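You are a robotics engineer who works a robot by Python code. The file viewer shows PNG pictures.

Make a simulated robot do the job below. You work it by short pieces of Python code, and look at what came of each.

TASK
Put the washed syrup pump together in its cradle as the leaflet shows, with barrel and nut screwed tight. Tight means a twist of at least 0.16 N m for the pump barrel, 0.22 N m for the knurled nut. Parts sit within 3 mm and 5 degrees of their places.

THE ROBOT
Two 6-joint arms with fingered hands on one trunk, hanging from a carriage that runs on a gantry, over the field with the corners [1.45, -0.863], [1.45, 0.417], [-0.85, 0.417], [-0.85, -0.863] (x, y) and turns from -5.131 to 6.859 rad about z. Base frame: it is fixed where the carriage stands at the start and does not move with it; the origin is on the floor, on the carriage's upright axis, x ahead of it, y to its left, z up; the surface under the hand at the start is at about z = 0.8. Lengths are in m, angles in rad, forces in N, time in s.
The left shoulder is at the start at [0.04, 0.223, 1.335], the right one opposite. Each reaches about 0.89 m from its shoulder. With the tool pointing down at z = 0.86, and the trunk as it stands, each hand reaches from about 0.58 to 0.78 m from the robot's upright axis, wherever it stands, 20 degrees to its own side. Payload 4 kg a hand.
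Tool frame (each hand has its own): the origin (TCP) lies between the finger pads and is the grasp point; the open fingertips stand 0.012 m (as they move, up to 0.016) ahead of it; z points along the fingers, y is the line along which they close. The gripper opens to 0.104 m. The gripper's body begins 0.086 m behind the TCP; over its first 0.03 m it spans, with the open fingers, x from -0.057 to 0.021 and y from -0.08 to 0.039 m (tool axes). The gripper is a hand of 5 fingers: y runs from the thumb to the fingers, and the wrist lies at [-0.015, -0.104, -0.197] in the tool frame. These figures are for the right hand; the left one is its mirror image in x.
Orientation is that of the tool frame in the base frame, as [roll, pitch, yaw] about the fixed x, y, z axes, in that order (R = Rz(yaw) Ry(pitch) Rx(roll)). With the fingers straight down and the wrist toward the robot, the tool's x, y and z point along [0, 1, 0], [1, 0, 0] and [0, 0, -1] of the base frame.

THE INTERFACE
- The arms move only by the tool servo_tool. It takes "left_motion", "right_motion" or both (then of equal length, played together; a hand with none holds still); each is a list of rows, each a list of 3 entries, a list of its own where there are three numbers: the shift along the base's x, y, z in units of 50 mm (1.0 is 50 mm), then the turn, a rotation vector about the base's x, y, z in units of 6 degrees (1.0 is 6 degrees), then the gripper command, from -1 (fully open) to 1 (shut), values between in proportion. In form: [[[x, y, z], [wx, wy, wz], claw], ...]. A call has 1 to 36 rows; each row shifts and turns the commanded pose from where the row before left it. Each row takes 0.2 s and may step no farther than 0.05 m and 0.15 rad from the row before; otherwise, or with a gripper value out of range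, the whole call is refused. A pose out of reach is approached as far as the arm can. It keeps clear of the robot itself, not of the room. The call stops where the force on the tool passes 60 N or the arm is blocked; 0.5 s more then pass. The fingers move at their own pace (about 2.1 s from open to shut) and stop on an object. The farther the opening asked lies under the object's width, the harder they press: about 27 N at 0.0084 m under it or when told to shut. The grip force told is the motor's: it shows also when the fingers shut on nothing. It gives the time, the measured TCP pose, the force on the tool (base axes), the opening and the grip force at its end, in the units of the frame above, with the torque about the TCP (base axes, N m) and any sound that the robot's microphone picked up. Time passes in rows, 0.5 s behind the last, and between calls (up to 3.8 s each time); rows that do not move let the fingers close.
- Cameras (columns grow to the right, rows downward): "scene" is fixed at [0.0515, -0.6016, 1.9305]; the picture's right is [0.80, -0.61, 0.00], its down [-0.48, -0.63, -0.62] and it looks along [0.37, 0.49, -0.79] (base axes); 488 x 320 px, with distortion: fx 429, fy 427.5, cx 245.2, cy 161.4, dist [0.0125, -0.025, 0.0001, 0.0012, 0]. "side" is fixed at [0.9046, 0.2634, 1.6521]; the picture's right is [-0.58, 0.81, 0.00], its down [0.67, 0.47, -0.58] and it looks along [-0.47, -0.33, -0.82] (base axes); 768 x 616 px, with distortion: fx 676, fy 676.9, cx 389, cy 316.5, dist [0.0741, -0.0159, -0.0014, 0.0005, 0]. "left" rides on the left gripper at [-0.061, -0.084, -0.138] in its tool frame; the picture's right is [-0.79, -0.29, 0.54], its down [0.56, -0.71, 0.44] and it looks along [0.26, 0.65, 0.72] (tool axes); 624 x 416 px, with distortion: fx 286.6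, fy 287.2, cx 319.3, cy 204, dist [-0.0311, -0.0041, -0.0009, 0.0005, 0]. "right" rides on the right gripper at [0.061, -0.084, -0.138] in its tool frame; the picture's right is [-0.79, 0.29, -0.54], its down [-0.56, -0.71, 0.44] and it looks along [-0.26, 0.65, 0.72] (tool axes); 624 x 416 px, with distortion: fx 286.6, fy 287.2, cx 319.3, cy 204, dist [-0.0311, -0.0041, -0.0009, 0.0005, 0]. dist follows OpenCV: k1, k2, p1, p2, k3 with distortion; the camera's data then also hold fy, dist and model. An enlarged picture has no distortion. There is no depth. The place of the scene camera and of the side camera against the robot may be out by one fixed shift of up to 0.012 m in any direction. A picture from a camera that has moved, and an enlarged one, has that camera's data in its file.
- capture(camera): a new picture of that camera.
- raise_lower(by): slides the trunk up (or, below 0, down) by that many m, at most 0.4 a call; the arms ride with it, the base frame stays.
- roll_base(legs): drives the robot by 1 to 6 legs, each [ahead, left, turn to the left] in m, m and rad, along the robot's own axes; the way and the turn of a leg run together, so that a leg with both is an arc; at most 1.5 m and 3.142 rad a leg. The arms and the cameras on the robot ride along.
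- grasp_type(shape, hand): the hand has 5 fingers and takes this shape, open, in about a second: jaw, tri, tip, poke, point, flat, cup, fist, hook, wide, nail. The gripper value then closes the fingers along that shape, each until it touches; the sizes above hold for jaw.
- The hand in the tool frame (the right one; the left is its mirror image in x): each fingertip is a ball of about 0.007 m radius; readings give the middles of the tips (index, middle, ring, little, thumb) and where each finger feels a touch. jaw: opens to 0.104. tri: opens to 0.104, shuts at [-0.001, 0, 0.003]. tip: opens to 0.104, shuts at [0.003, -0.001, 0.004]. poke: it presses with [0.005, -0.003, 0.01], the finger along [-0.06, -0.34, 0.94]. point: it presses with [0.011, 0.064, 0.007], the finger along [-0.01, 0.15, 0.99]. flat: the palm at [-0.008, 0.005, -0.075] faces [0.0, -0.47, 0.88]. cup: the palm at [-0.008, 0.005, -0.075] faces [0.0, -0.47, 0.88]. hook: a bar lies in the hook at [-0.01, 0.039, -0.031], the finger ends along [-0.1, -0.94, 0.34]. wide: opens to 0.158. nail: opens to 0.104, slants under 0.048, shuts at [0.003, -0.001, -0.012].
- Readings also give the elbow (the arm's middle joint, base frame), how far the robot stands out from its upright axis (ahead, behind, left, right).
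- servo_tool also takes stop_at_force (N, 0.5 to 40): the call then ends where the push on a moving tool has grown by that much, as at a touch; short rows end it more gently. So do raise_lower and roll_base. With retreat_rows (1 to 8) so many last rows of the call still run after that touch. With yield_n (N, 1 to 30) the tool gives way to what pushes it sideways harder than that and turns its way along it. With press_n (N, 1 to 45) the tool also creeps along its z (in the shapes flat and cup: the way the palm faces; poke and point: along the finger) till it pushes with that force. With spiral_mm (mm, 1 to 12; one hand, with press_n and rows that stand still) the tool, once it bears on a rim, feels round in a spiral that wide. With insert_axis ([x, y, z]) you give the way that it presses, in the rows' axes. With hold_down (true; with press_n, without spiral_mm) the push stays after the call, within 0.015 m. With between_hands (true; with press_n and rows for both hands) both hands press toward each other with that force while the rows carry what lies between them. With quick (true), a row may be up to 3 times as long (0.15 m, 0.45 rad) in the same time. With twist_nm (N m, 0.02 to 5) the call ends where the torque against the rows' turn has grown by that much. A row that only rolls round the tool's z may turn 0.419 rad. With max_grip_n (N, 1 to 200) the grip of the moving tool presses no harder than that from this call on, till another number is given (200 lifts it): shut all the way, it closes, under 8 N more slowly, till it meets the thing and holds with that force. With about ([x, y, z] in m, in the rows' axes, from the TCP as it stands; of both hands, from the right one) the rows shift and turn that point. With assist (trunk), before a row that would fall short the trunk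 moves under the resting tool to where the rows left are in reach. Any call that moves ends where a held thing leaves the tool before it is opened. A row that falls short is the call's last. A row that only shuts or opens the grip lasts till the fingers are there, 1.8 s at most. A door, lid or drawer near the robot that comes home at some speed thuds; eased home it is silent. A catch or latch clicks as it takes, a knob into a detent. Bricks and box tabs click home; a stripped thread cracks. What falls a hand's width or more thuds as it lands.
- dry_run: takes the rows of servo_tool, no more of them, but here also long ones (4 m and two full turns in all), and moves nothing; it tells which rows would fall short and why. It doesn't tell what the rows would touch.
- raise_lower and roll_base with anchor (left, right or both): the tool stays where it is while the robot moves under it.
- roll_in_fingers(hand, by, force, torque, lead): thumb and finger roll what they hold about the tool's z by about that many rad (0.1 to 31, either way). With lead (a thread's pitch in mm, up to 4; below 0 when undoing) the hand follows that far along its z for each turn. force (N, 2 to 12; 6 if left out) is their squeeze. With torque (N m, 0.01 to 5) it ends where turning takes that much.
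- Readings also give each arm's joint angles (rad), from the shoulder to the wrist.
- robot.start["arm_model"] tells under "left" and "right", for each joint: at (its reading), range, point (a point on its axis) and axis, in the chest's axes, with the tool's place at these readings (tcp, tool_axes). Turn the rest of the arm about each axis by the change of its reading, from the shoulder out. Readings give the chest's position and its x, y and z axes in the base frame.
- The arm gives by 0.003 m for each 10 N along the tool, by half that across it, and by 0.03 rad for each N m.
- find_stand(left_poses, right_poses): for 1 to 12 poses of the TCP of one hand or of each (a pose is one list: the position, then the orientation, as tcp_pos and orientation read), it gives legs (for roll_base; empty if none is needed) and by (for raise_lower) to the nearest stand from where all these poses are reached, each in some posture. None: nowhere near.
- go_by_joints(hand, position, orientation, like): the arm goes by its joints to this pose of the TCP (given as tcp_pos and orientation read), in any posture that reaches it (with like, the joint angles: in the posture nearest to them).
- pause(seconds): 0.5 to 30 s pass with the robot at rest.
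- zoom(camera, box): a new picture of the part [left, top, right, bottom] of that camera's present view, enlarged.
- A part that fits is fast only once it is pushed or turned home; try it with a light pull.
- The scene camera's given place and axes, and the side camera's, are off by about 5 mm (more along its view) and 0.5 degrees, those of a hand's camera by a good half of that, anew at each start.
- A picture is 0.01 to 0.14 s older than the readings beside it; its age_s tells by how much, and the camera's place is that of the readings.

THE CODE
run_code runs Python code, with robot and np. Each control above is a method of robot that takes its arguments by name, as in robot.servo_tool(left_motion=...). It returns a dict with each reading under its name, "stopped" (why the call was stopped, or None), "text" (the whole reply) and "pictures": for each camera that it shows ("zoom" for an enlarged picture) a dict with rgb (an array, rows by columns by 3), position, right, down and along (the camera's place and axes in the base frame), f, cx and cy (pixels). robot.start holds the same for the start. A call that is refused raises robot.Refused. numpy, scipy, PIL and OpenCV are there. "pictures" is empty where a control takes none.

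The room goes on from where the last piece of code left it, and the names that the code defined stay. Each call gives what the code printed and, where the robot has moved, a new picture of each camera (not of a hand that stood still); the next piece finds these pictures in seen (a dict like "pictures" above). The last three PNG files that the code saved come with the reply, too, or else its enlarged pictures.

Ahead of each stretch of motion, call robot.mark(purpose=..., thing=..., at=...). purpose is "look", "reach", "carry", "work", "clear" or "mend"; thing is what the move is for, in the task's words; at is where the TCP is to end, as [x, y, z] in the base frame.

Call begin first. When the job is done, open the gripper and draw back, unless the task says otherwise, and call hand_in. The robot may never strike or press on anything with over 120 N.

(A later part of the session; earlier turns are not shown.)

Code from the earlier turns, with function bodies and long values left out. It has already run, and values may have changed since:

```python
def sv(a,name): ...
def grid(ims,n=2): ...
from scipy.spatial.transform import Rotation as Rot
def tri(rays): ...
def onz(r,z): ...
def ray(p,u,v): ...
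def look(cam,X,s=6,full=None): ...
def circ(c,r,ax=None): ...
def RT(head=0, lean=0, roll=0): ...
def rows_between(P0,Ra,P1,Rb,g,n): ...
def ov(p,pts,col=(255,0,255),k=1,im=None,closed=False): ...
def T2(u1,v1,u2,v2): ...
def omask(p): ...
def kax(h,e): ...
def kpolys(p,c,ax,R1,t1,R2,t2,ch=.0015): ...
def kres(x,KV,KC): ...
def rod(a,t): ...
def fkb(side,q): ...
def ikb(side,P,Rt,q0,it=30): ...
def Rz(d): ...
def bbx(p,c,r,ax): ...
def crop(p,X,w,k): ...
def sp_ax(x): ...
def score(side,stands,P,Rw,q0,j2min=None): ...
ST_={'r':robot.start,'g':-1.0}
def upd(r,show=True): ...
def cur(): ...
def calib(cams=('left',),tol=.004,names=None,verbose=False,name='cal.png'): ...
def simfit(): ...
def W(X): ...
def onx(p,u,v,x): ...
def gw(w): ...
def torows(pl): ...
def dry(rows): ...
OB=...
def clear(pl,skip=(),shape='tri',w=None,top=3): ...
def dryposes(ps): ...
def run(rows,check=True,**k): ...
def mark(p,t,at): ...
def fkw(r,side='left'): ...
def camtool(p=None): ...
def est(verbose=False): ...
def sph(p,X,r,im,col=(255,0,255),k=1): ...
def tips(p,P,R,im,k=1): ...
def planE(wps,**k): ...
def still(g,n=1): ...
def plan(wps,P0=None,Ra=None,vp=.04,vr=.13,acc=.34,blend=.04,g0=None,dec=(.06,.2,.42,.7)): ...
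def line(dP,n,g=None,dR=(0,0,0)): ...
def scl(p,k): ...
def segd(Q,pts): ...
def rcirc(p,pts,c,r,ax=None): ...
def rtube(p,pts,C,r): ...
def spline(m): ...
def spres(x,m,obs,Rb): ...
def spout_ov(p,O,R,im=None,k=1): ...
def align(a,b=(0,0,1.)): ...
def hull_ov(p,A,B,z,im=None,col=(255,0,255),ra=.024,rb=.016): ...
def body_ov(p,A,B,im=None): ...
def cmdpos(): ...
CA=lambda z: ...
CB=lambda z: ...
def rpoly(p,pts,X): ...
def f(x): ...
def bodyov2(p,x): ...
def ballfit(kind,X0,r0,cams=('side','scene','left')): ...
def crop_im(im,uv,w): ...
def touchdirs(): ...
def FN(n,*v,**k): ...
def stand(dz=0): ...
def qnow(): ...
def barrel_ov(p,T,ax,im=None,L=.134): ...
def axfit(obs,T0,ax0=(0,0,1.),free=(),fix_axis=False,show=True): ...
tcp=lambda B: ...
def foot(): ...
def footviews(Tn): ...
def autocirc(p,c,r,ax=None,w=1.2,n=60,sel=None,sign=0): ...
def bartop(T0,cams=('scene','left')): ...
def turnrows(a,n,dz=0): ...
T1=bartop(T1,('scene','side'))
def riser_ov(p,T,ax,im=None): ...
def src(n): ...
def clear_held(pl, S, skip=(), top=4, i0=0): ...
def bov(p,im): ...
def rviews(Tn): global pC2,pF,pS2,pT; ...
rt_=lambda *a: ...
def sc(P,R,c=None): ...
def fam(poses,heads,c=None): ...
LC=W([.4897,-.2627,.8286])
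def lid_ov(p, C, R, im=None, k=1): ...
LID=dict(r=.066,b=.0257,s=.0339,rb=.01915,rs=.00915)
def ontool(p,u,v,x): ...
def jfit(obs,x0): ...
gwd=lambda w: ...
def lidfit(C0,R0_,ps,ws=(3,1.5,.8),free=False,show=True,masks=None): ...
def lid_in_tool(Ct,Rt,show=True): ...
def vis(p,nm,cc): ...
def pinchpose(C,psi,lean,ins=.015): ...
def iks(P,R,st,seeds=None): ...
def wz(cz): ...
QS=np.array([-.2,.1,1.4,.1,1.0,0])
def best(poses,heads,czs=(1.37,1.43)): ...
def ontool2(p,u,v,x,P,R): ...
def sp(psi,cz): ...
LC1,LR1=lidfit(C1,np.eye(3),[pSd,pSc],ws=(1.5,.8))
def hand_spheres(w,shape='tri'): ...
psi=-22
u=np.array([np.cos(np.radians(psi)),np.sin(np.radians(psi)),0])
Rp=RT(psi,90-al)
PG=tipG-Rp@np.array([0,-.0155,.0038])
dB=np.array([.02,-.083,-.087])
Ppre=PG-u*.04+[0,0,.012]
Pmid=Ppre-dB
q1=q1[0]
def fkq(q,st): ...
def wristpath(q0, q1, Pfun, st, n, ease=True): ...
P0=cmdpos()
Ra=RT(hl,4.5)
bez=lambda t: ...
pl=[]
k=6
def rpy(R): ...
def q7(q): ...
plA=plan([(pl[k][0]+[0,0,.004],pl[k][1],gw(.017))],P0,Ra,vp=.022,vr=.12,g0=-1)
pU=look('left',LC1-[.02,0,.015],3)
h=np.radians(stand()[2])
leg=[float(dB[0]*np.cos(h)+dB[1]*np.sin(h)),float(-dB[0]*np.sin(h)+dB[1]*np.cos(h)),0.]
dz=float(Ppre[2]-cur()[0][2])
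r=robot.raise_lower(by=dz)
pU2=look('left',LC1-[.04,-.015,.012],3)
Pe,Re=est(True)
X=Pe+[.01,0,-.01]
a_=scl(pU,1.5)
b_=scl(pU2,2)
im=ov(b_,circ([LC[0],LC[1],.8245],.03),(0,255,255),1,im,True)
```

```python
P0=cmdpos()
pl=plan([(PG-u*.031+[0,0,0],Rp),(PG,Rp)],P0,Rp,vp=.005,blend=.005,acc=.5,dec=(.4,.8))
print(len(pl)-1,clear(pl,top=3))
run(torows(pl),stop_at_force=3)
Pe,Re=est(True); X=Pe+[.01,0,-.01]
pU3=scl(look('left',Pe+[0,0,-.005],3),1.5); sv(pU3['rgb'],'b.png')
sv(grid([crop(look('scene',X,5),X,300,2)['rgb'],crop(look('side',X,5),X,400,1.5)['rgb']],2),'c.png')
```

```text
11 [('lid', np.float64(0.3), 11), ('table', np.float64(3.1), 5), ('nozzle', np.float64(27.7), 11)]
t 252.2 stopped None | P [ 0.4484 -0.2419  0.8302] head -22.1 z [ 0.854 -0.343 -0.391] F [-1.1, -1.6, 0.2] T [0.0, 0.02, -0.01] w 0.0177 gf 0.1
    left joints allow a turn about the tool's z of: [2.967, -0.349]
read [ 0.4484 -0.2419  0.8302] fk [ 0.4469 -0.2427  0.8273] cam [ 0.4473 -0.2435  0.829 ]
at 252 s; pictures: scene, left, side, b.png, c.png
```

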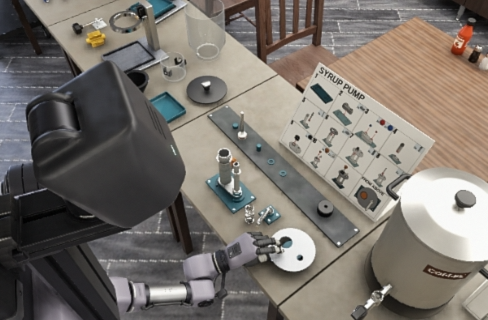

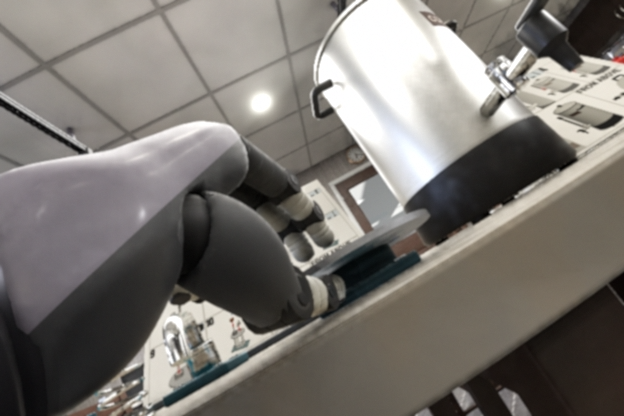

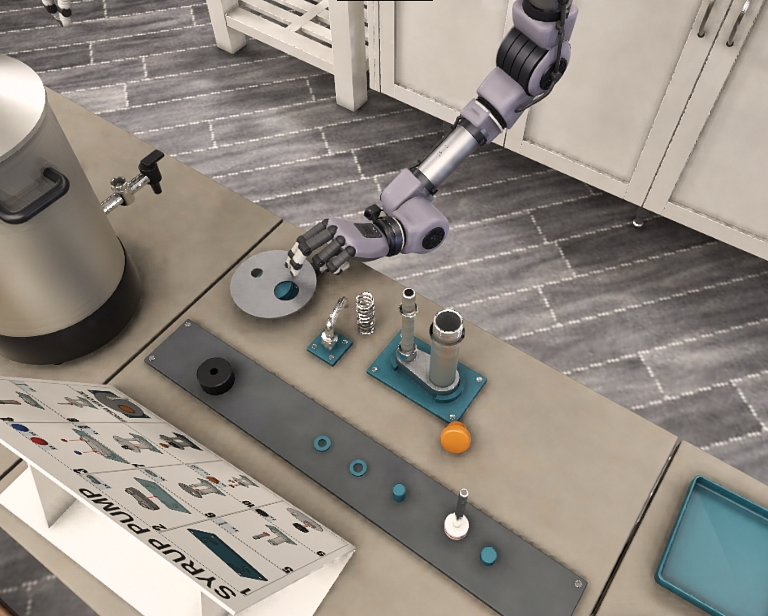

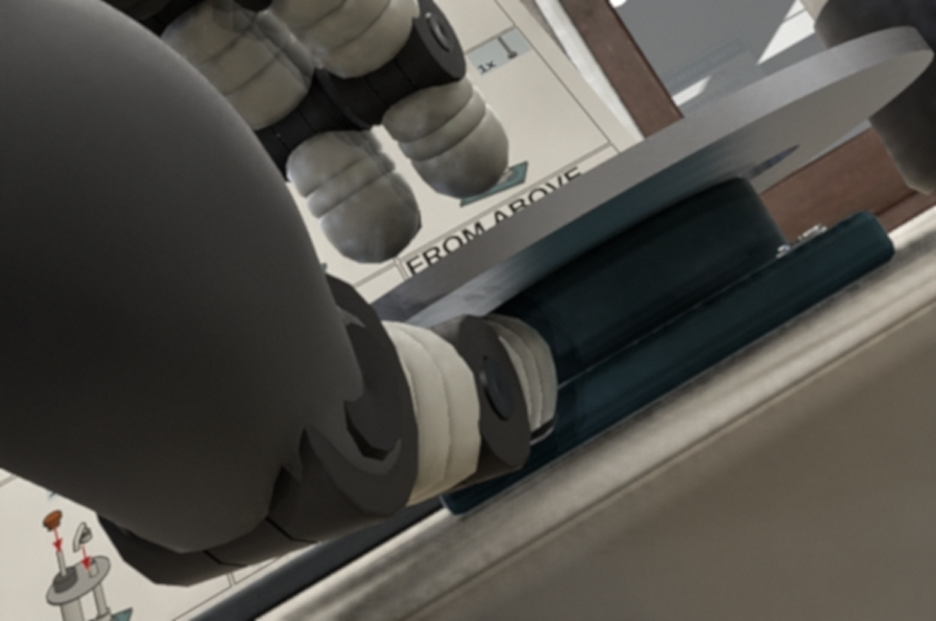

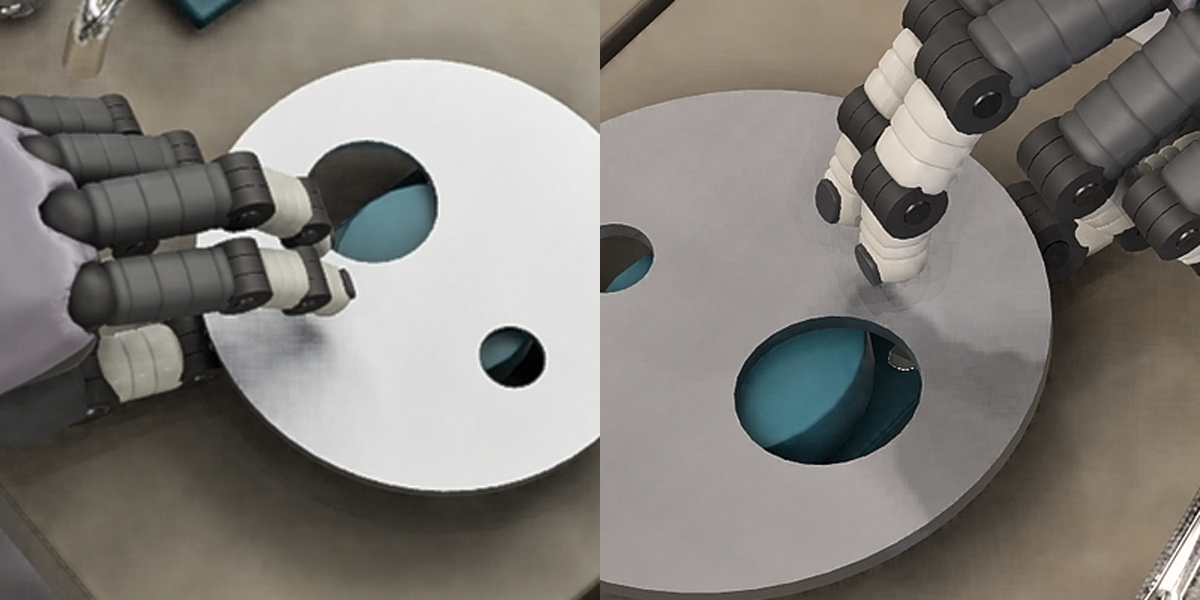

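```python
run(still(1.0,2),max_grip_n=200); print(ST_['r']['left_fingertips'])
Pe,Re=est(True); X=Pe+[.01,0,-.01]
pSd=look('side',LC1,4); pSc=look('scene',LC1,5)
C2,R2=lidfit(LC1,np.eye(3),[pSd,pSc],ws=(5,3,1.5,.8))
pU3=scl(look('left',Pe+[0,0,-.005],3),1.5); sv(lid_ov(pU3,C2,R2),'b.png')
sv(grid([lid_ov(crop(pSd,LC1,420,1.5),C2,R2),lid_ov(crop(pSc,LC1,315,2),C2,R2)],2),'c.png')
```

```text
t 254.1 stopped None | P [ 0.4489 -0.2428  0.8307] head -22.2 z [ 0.859 -0.342 -0.38 ] F [0.2, -0.6, 3.6] T [-0.07, -0.27, 0.03] w 0.0023 gf 27.2
    left_mean force: [0.1, 0.05, 1.28]
    left_touch: [[-0.0061, 0.0013, 0.0043], [0.0079, 0.0019, 0.0086], -, -, [0.0001, -0.0046, -0.0007]]
    left joints allow a turn about the tool's z of: [2.967, -0.349]
[[-0.0064, 0.0053, 0.0032], [0.0099, 0.0051, 0.0043], [0.0271, -0.0058, -0.0627], [0.041, -0.0097, -0.0671], [0.0006, -0.0087, 0.002]]
read [ 0.4489 -0.2428  0.8307] fk [ 0.4472 -0.2426  0.8298] cam [ 0.4481 -0.2435  0.8302]
C [ 0.4896 -0.2603  0.8304] tilt deg [ 3.74 -0.35] yaw -0.25 [('si', 'o', 85, 86, -0.02), ('si', 'b', 36, 36, 0.06), ('si', 's', 35, 36, 0.14), ('sc', 'o', 82, 87, 0.04), ('sc', 'b', 31, 35, -0.09), ('sc', 's', 33, 36, -0.07)]
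at 254 s; pictures: scene, left, side, b.png, c.png
```

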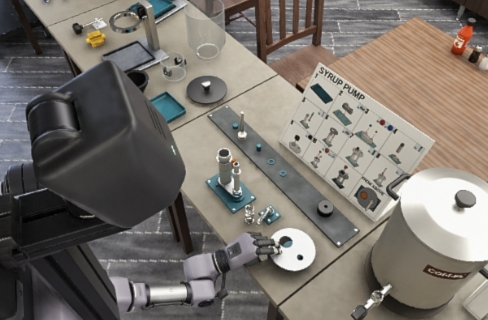

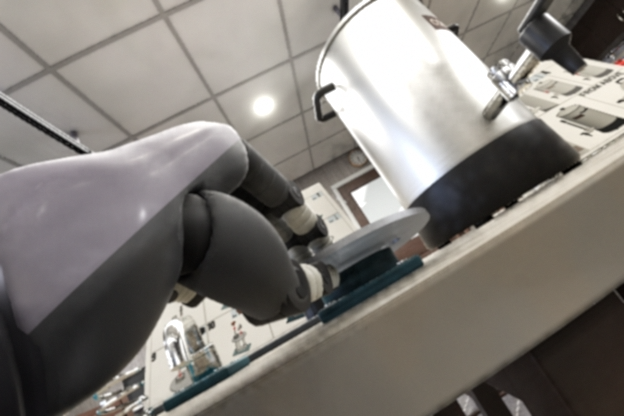

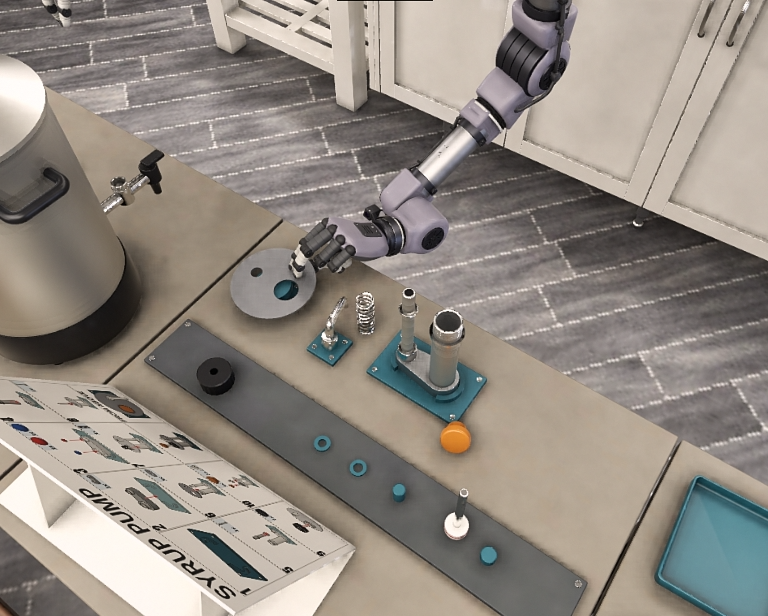

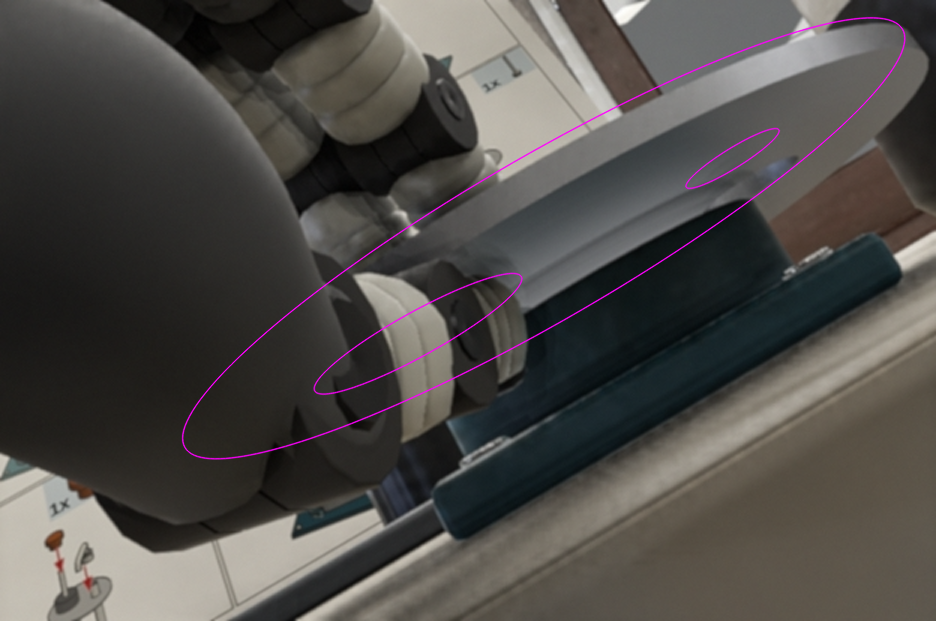

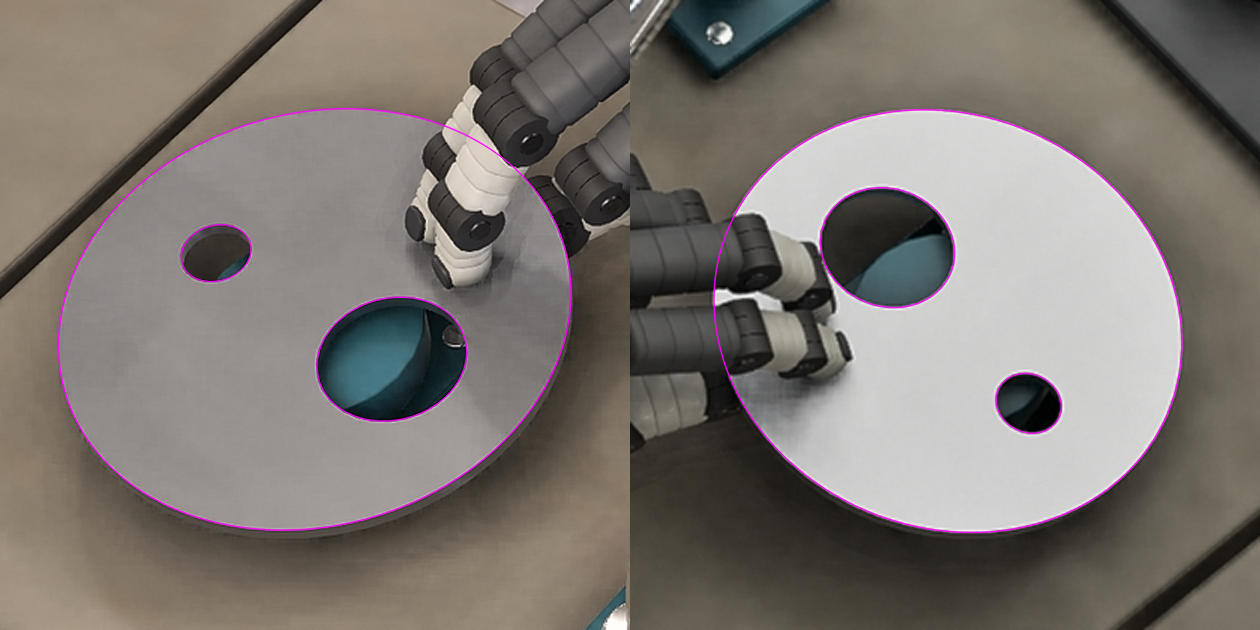

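```python
mark('carry','lid',[.438,.034,.946])
P0=cmdpos()
pl=plan([(P0+[0,0,.06],RT(psi,90))],P0,Rp,vp=.011,vr=.08)
print(len(pl)-1,clear(pl,skip=('lid',),w=.004,top=3))
run(torows(pl)); print(ST_['r']['left_fingertips'])
Pe,Re=est(True)
Cg=Pe+u*.045+[0,0,-.004]
pSd=look('side',Cg,4); pSc=look('scene',Cg,5)
Rg=Rot.from_rotvec(np.cross([0,0,1],u)*np.radians(6)).as_matrix()
C2,R2=lidfit(Cg,Rg,[pSd,pSc],ws=(8,5,3,1.5,.8))
pU3=scl(look('left',Pe+[0,0,-.005],2),1.5); sv(lid_ov(pU3,C2,R2),'b.png')
sv(grid([lid_ov(crop(pSd,Cg,450,1.4),C2,R2),lid_ov(crop(pSc,Cg,315,2),C2,R2)],2),'c.png')
```

```text
10 [('table', np.float64(6.2), 0), ('nozzle', np.float64(27.4), 0), ('tube', np.float64(51.4), 0)]
t 256.6 stopped None | P [ 0.4481 -0.2432  0.8887] head 51.6 z [ 0.929 -0.369 -0.001] F [-0.1, 0.2, -0.5] T [0.03, 0.05, 0.0] w 0.0013 gf 27.0
    left_touch: [[-0.0067, 0.0019, 0.0028], [0.0091, -0.0003, 0.0037], -, -, [0.0005, -0.0032, 0.0017]]
    left joints allow a turn about the tool's z of: [2.967, -0.524]
[[-0.006, 0.0066, 0.0023], [0.011, 0.0043, 0.0043], [0.0273, -0.0043, -0.0649], [0.0429, -0.0066, -0.0699], [-0.0011, -0.0072, 0.0013]]
read [ 0.4481 -0.2432  0.8887] fk [ 0.4466 -0.2436  0.8873] cam [ 0.4477 -0.2443  0.8884]
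C [ 0.4881 -0.262   0.8827] tilt deg [15.47  2.76] yaw -0.35 [('si', 'o', 82, 87, 0.03), ('si', 'b', 36, 36, 0.11), ('si', 's', 32, 36, 0.13), ('sc', 'o', 81, 85, 0.01), ('sc', 'b', 34, 36, 0.01), ('sc', 's', 36, 36, -0.0)]
at 257 s; pictures: scene, left, side, b.png, c.png
```

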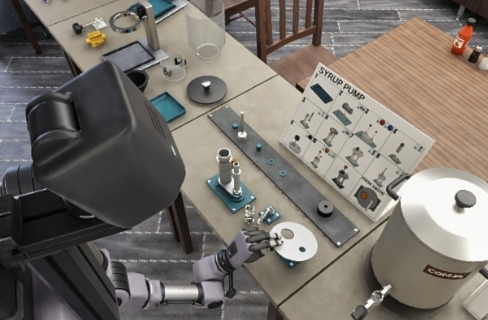

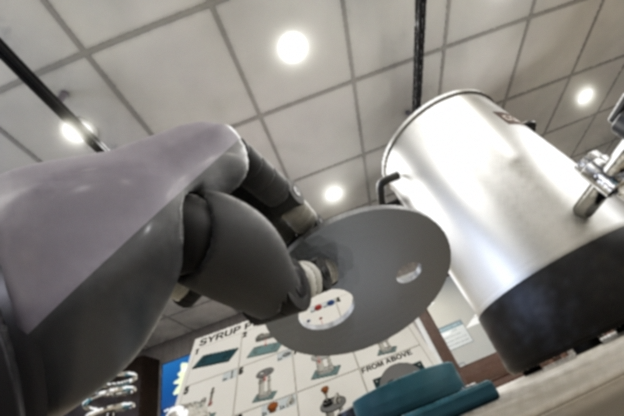

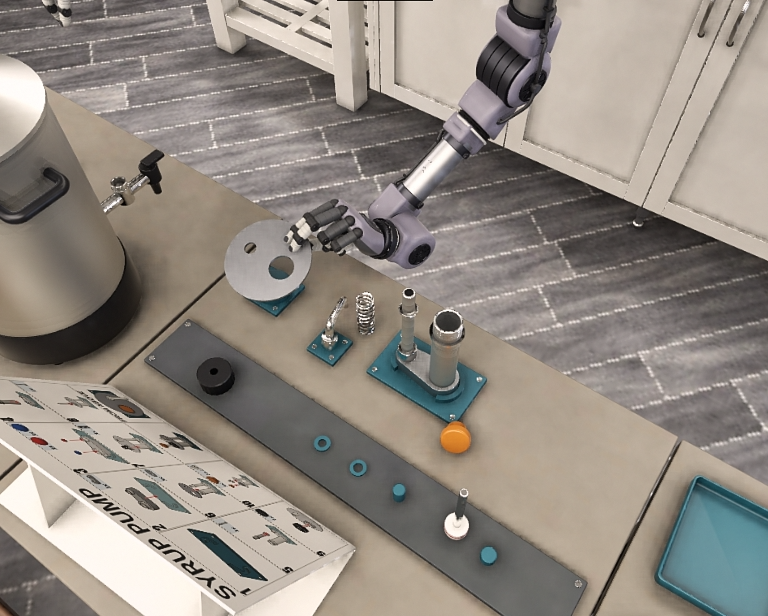

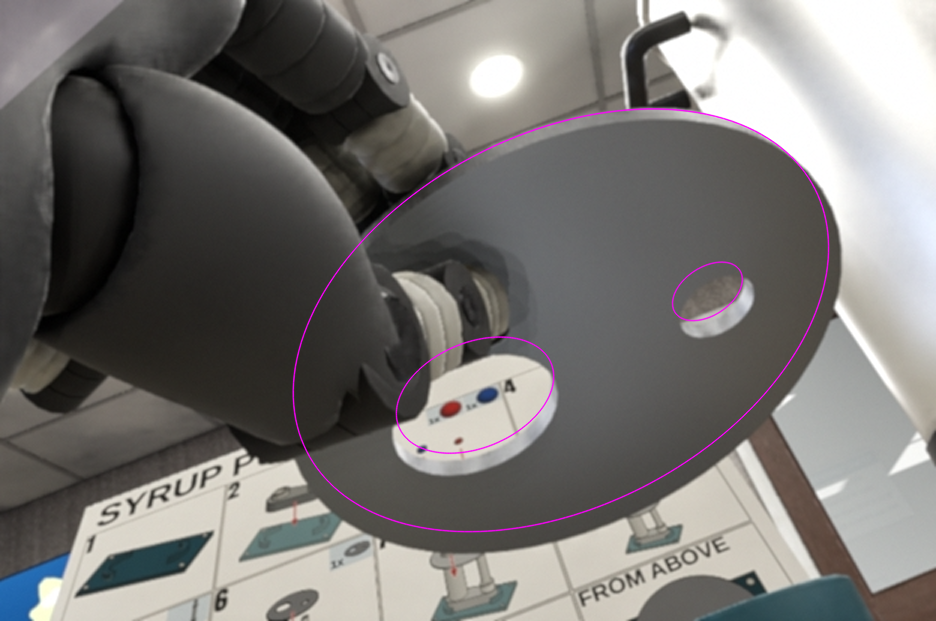

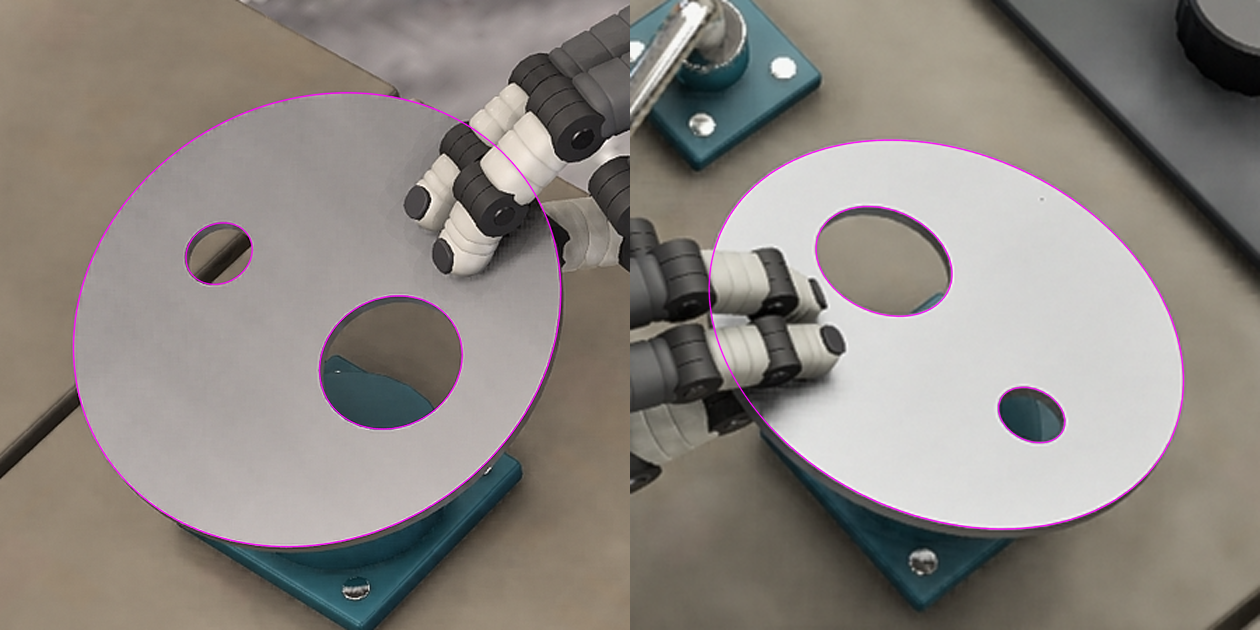

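```python
Tb=bartop(T1,('scene','side'))
def ristop(T0,cams=('scene','side')):
    T=np.array(T0); ps=[look(c,T,6 if c!='left' else 4) for c in cams]
    for w in(2.,1.2,.8):
        ob=[(p,(0,0),(0,.0062),autocirc(p,T,.0062,w=w,sign=1)) for p in ps]; ob=[o for o in ob if len(o[3])>5]
        T,_,_=axfit(ob,T,fix_axis=True,show=(w==.8))
    return T,ps
Tr,ps=ristop([.4795,-.0173,.977])
print('dist',np.linalg.norm((Tb-Tr)[:2]),LID['b']+LID['s'])
X=(Tb+Tr)/2
ims=[]
for c,w,k in (('side',420,1.5),('scene',315,2)):
    p=crop(look(c,X,6),X,w,k); im=ov(p,circ(Tb,.0154),(255,0,255),1,None,True); im=ov(p,circ(Tb,.0185),(0,255,0),1,im,True); im=ov(p,circ(Tr,.0062),(255,0,255),1,im,True); im=ov(p,circ(Tr,.0082),(0,255,0),1,im,True); ims.append(im)
sv(grid(ims,2),'a.png')
P0=cmdpos(); Ra=RT(psi,90)
Ct=Ra.T@(C2-P0); Rt=Ra.T@R2; print((Ct*1000).round(1))
def lidtarget(ztop):
    d=(Tb-Tr)*[1,1,0]; d/=np.linalg.norm(d); Rw=np.c_[np.cross(d,[0,0,1]),d,[0,0,1]]
    Cw=((Tb-d*LID['b'])+(Tr+d*LID['s']))/2; Cw[2]=ztop; return Cw,Rw
def handfor(Cw,Rw): R=Rw@Rt.T; return Cw-R@Ct,R
PH,RH=handfor(*lidtarget(.992)); PF,RF=handfor(*lidtarget(.949)); print(PH,RH,PF)
SL=np.array([np.r_[Ct+Rt@[rr*np.cos(t),rr*np.sin(t),-.002],.002] for rr in (.064,.045,.025,.005) for t in np.linspace(0,2*np.pi,48)])
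OB.pop('lid'); OB['pedestal']=('c',.4895,-.263,.045,.8,.8245)
pl=plan([(np.array([.444,-.17,.998]),RH),(PH+[0,-.04,.006],RH),(PH,RH)],P0,Ra,vp=.022,vr=.06,acc=.2,blend=.06,dec=(.05,.15,.3,.5,.75))
print(len(pl)-1,clear(pl+[(PF,RF,1)],w=.004,top=4),clear_held(pl,SL)); print(dry(torows(pl)+line(PF-PH,4)))
print(score('left',[stand()],PF,RF,QS))
```

```text
top [0.4807 0.0428 0.9663] axis deg [0. 0.] {} rms 0.16
   [('sc', 0.01, 0.19), ('si', 0.02, 0.13)]
top [ 0.4796 -0.0173  0.9776] axis deg [0. 0.] {} rms 0.2
   [('sc', -0.22, 0.15), ('si', -0.06, 0.08)]
dist 0.06010418135122575 0.05994811646597839
[-2.1 -6.3 45. ]
[0.439  0.0357 0.9879] [[ 0.359  -0.2702  0.8934]
 [ 0.9219 -0.0469 -0.3847]
 [ 0.1458  0.9617  0.2322]] [0.439  0.0357 0.9449]
21 [('pump', np.float64(5.7), 22), ('table', np.float64(9.0), 0), ('riserP', np.float64(20.3), 15), ('collar', np.float64(37.7), 15)] [('riserP', np.float64(10.3), 20), ('pump', np.float64(20.3), 20), ('pedestal', np.float64(39.5), 0), ('collar', np.float64(43.3), 20)]
every row is in reach
(array([0.2762]), array([[-0.0571,  0.4079,  0.7723,  0.1867,  1.7309,  0.2177]]), array([[[ 0.0063, -0.1561,  1.3338],
        [ 0.0285, -0.089 ,  1.3338],
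        [ 0.0829,  0.0367,  1.0167],
        [ 0.1345,  0.0581,  0.9297],
        [ 0.2964,  0.1302,  0.8009],
        [ 0.3267,  0.1118,  0.8429]]]))
at 257 s; pictures: scene, side, a.png
```

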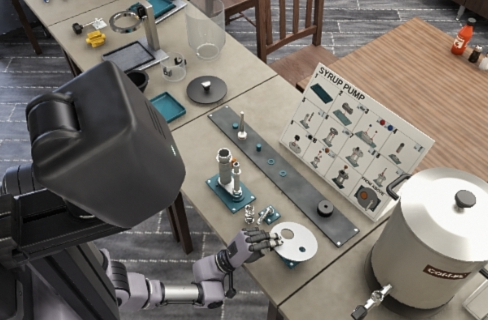

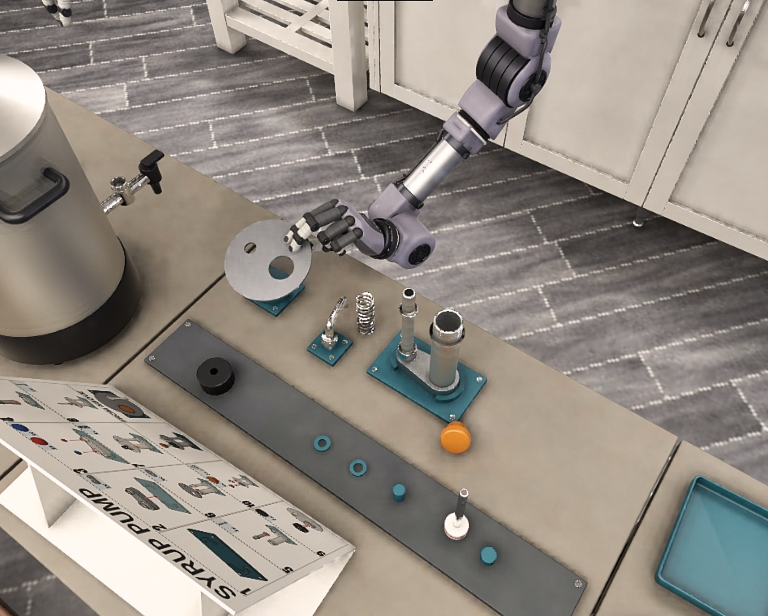

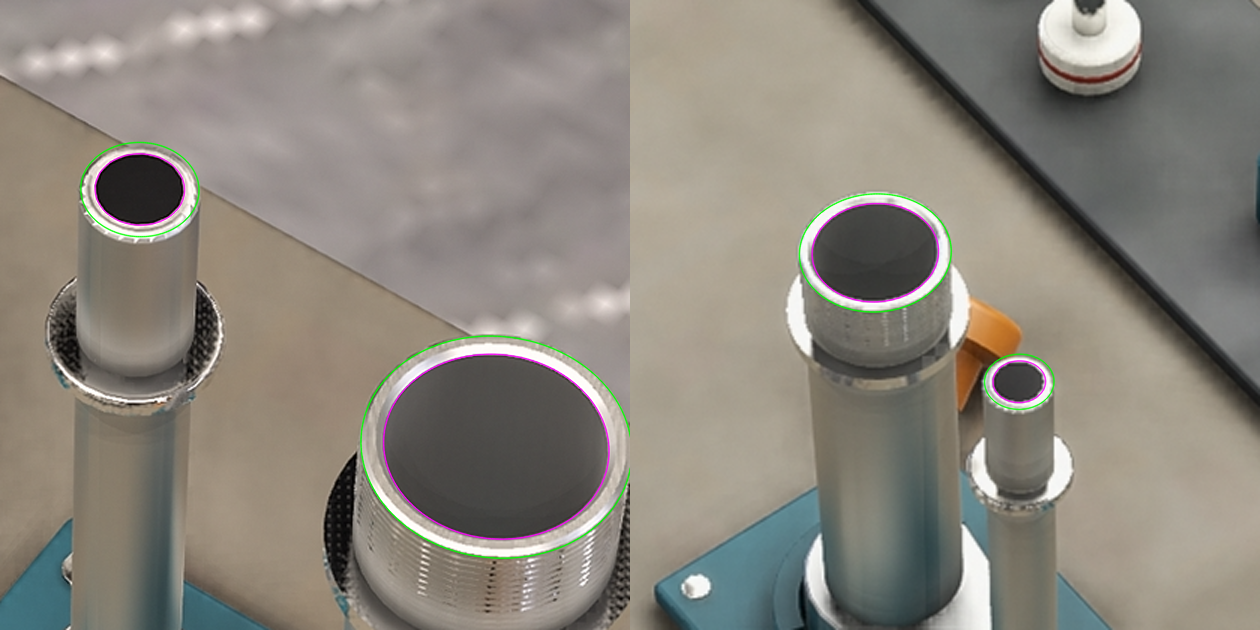

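```python
run(torows(pl)); print(ST_['r']['left_fingertips'])
Cw,Rw=lidtarget(.992)
pSd=look('side',Cw,4); pSc=look('scene',Cw,4)
C3,R3=lidfit(Cw,Rw,[pSd,pSc],ws=(5,3,1.5,.8))
print('err mm',((C3-Cw)*1000).round(1),'deg',np.degrees(Rot.from_matrix(R3@Rw.T).as_rotvec()).round(2))
pU3=scl(look('left',Cw-[0,0,.015],2),2); sv(lid_ov(pU3,C3-R3[:,2]*.004,R3),'b.png')
sv(grid([lid_ov(crop(pSd,Cw,560,1.1),C3,R3),lid_ov(crop(pSc,Cw,308,2),C3,R3)],2),'c.png')
```

```text
t 261.1 stopped None | P [0.439  0.0348 0.9888] head -171.1 z [ 0.893 -0.385  0.233] F [0.5, 0.0, -0.5] T [-0.01, 0.02, 0.02] w 0.0015 gf 27.0
    left_touch: [[-0.0056, 0.0016, 0.002], [0.009, 0.0002, 0.0018], -, -, [0.0005, -0.0027, 0.0025]]
    left joints allow a turn about the tool's z of: [1.92, -2.967]
[[-0.006, 0.0066, 0.0023], [0.0101, 0.0048, 0.0028], [0.0273, -0.0043, -0.0649], [0.0429, -0.0066, -0.0699], [-0.0004, -0.0075, 0.0013]]
C [0.48   0.0176 0.9923] tilt deg [-0.05 -0.33] yaw -0.93 [('si', 'o', 79, 86, 0.02), ('si', 'b', 35, 36, 0.09), ('si', 's', 28, 36, 0.14), ('sc', 'o', 75, 85, 0.06), ('sc', 'b', 29, 34, -0.09), ('sc', 's', 32, 35, 0.04)]
err mm [-0.2  0.8  0.3] deg [ 0.33 -0.05  0.1 ]
at 261 s; pictures: scene, left, side, b.png, c.png
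```

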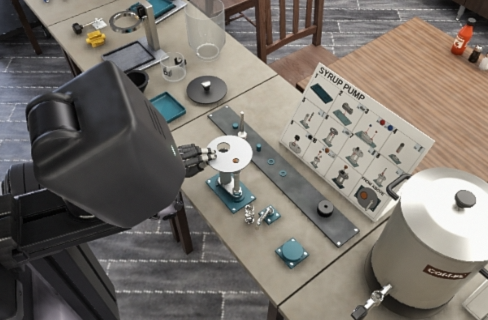

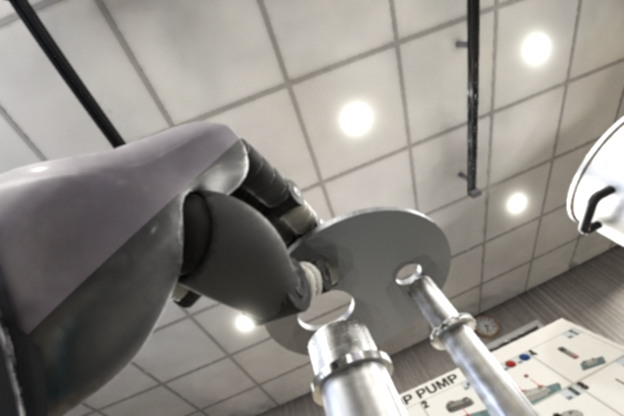

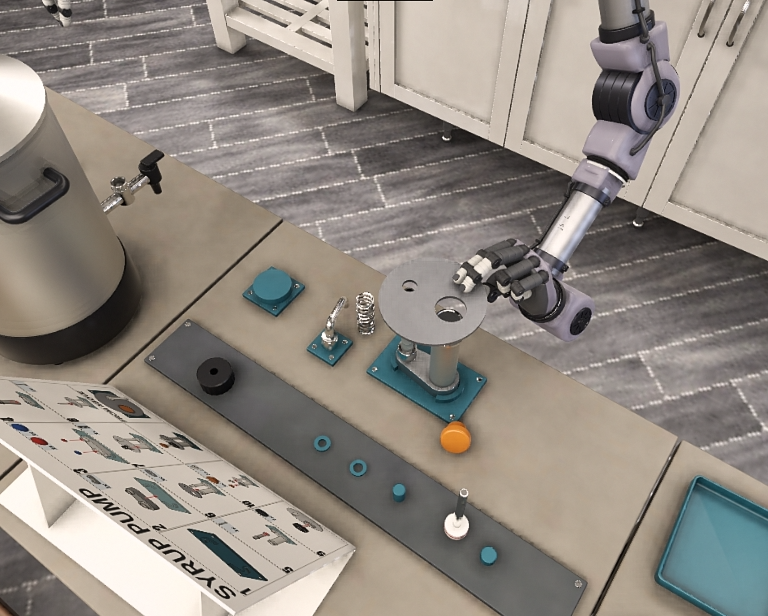

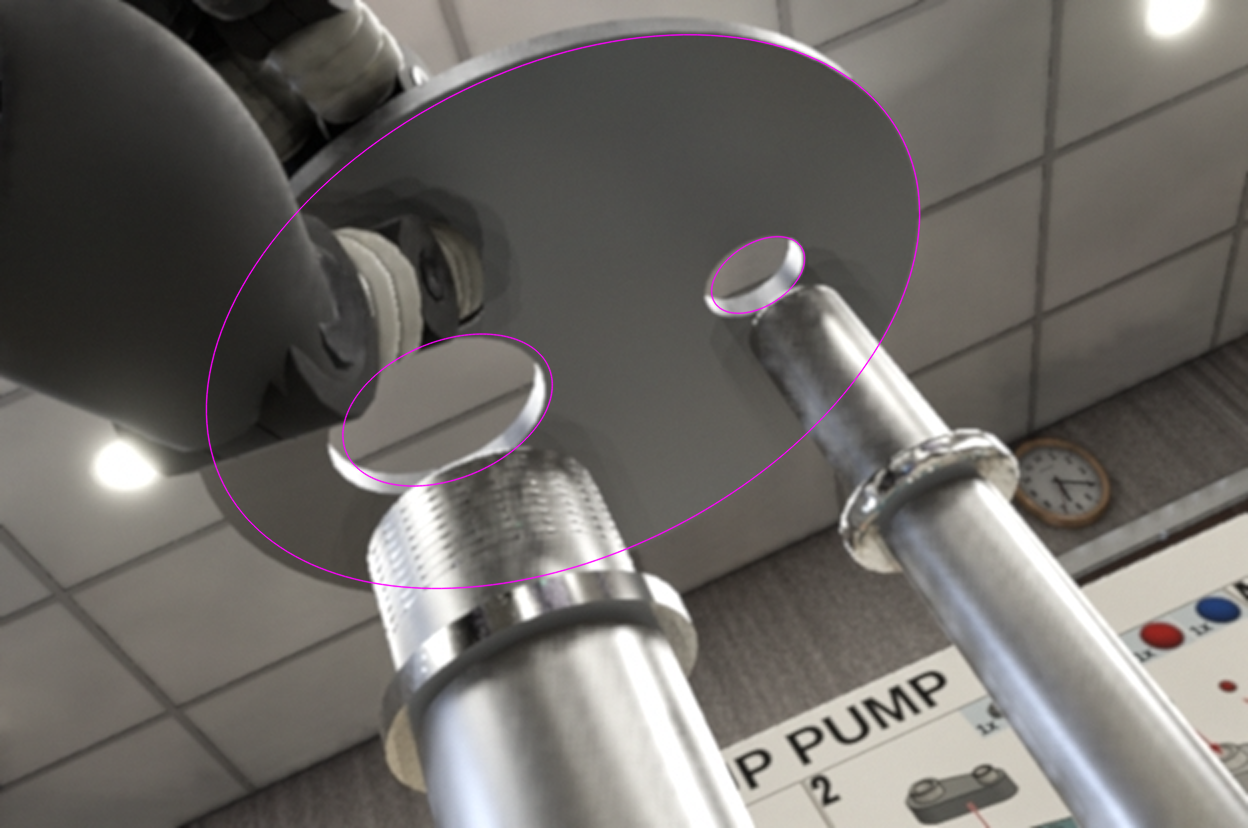

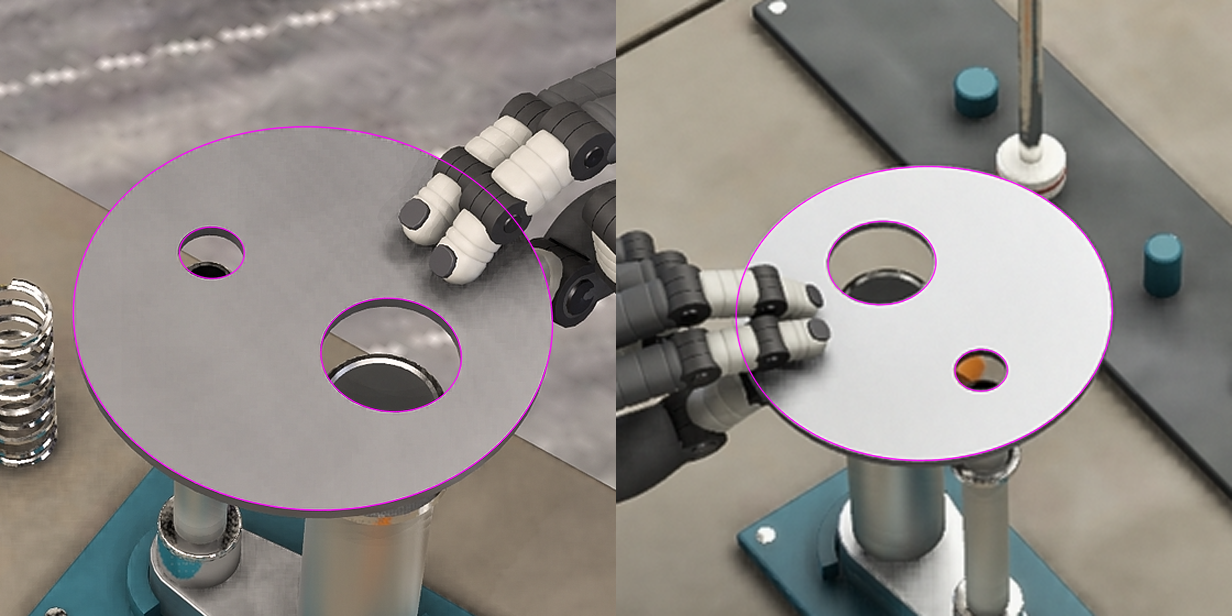

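```python
e=(Cw-C3)*[1,1,0]
rv=Rot.from_matrix(Rw@R3.T).as_rotvec(); lever=C3-cmdpos()
rows=line(e-np.cross(rv,lever)+[0,0,-.004],2,dR=rv)+line([0,0,-.016],7)
run(rows,stop_at_force=2.5)
Cw,Rw=lidtarget(.9723)
pSd=look('side',Cw,4); pSc=look('scene',Cw,4)
def nosmall(p,nm,cc): return False if nm=='s' else None
C3,R3=lidfit(Cw,Rw,[pSd,pSc],ws=(2,1.2,.7))
print('err mm',((C3-Cw)*1000).round(1),'deg',np.degrees(Rot.from_matrix(R3@Rw.T).as_rotvec()).round(2))
Tb2=bartop(Tb,('scene','side')); Tr2,_=ristop(Tr)
print('big hole - barrel',((C3+R3[:,1]*LID['b']-Tb2)*1000).round(1),'small - riser',((C3-R3[:,1]*LID['s']-Tr2)*1000).round(1))
X=(Tb+Tr)/2
sv(grid([crop(look('side',X,6),X,420,1.5)['rgb'],crop(look('scene',X,6),X,315,2)['rgb']],2),'c.png')
sv(scl(look('left',X-[0,0,.005],3),1.5)['rgb'],'b.png')
```

```text
t 263.2 stopped None | P [0.4389 0.0343 0.9678] head -171.1 z [ 0.894 -0.384  0.232] F [0.6, 1.2, -2.1] T [0.03, 0.06, -0.01] w 0.0016 gf 27.1
    left_touch: [[-0.0059, 0.0018, 0.0019], [0.0097, 0.001, 0.0019], -, -, [0.0001, -0.0033, 0.0018]]
    left joints allow a turn about the tool's z of: [2.094, -3.316]
C [0.4803 0.016  0.9722] tilt deg [-0.07 -0.26] yaw -0.73 [('si', 'o', 76, 83, 0.01), ('si', 'b', 32, 34, 0.05), ('si', 's', 21, 28, 0.13), ('sc', 'o', 59, 75, -0.0), ('sc', 'b', 22, 31, -0.15), ('sc', 's', 15, 20, 0.06)]
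err mm [ 0.1 -0.8 -0.1] deg [ 0.26 -0.07  0.31]
top [0.4807 0.0427 0.9665] axis deg [-0. -0.] {} rms 0.2
   [('sc', 0.03, 0.23), ('si', -0.06, 0.14)]
top [ 0.4796 -0.0173  0.9776] axis deg [0. 0.] {} rms 0.21
   [('sc', -0.24, 0.14), ('si', -0.06, 0.08)]
big hole - barrel [-0.  -0.7  5.9] small - riser [ 0.3 -0.7 -5.5]
at 263 s; pictures: scene, left, side, c.png, b.png
```

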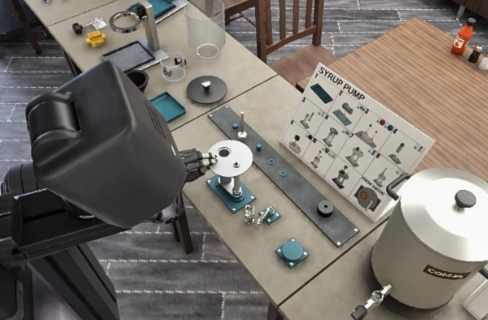

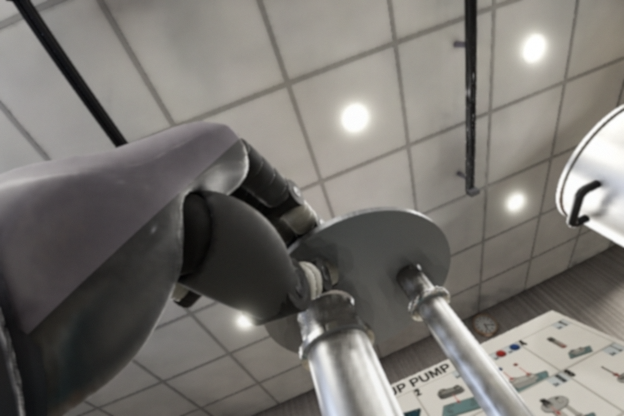

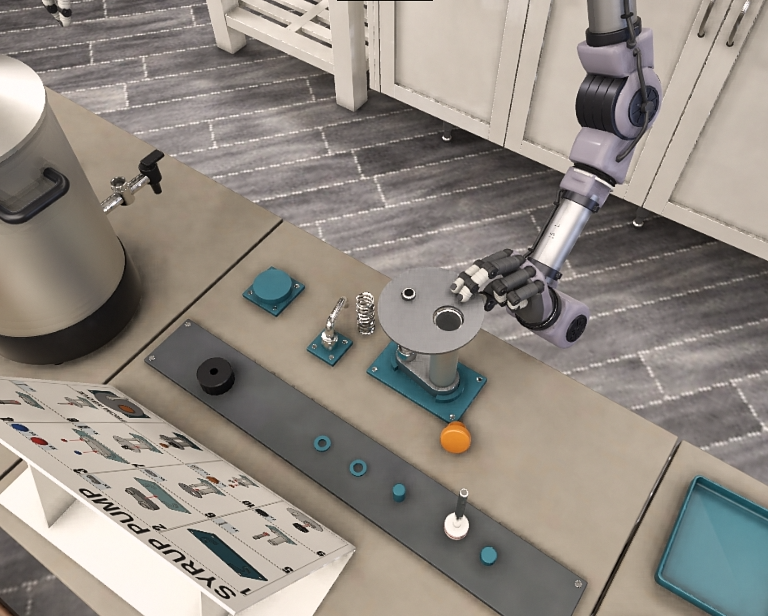

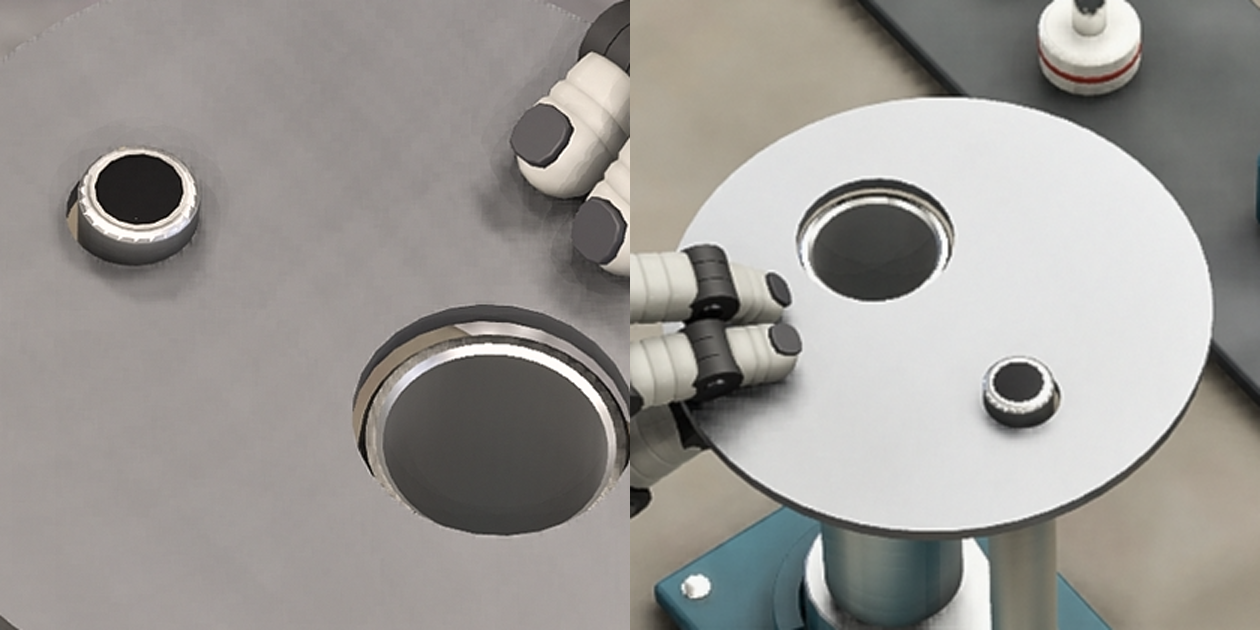

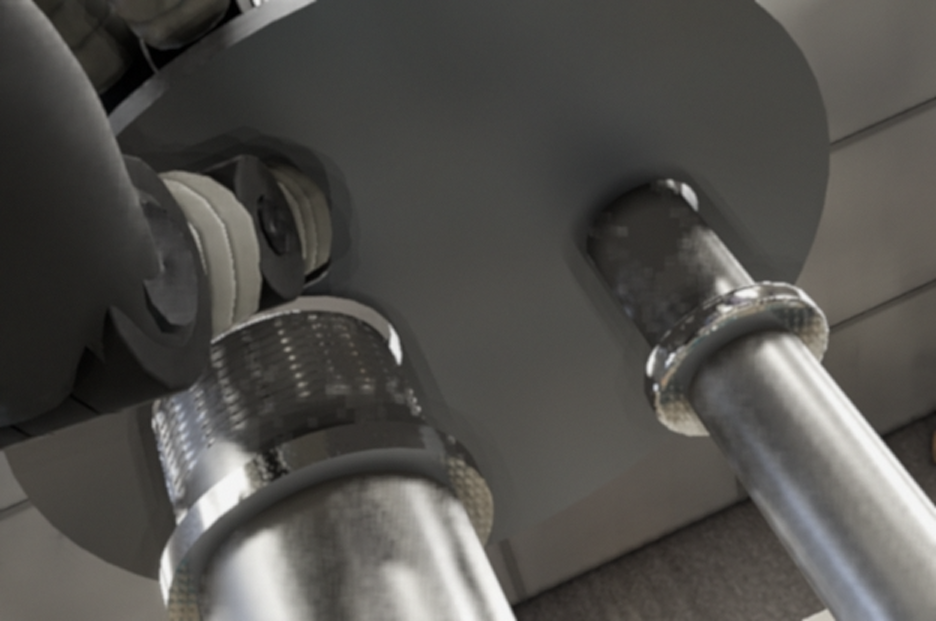

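```python
run(line([-.0001,.0007,0],1)+line([0,0,-.006],4)+line([0,0,-.0175],7),stop_at_force=3)
Cw,Rw=lidtarget(.949)
pSd=look('side',Cw,4); pSc=look('scene',Cw,4)
C3,R3=lidfit(Cw,Rw,[pSd,pSc],ws=(3,1.5,.7))
print('err mm',((C3-Cw)*1000).round(1),'deg',np.degrees(Rot.from_matrix(R3@Rw.T).as_rotvec()).round(2))
Tb2=bartop(Tb,('scene','side')); Tr2,_=ristop(Tr)
X=(Tb+Tr)/2-[0,0,.012]
sv(grid([crop(look('side',X,6),X,520,1.2)['rgb'],crop(look('scene',X,6),X,312,2)['rgb']],2),'c.png')
sv(scl(look('left',X-[0,0,.015],3),1.5)['rgb'],'b.png')
```

```text
t 266.1 stopped None | P [0.4388 0.0342 0.9454] head -171.3 z [ 0.892 -0.385  0.235] F [-0.9, 0.2, 1.0] T [0.0, 0.01, 0.01] w 0.0022 gf 26.3
    left_touch: [[-0.0059, 0.0007, 0.0025], [0.0083, -0.0005, 0.0023], -, -, [0.0012, -0.0041, 0.0021]]
    left joints allow a turn about the tool's z of: [2.443, -3.316]
C [0.4797 0.0175 0.9491] tilt deg [-1.35 -0.32] yaw -0.78 [('si', 'o', 79, 84, 0.04), ('si', 'b', 20, 30, 0.08), ('si', 's', 27, 31, 0.12), ('sc', 'o', 52, 71, 0.02), ('sc', 'b', 14, 20, 0.03), ('sc', 's', 13, 17, 0.0)]
err mm [-0.5  0.7  0.1] deg [ 0.32 -1.35  0.25]
top [0.4807 0.0428 0.9664] axis deg [0. 0.] {} rms 0.15
   [('sc', 0.01, 0.15), ('si', 0.04, 0.14)]
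top [ 0.4795 -0.0173  0.9776] axis deg [0. 0.] {} rms 0.22
   [('sc', -0.25, 0.16), ('si', -0.07, 0.08)]
at 266 s; pictures: scene, left, side, c.png, b.png
```

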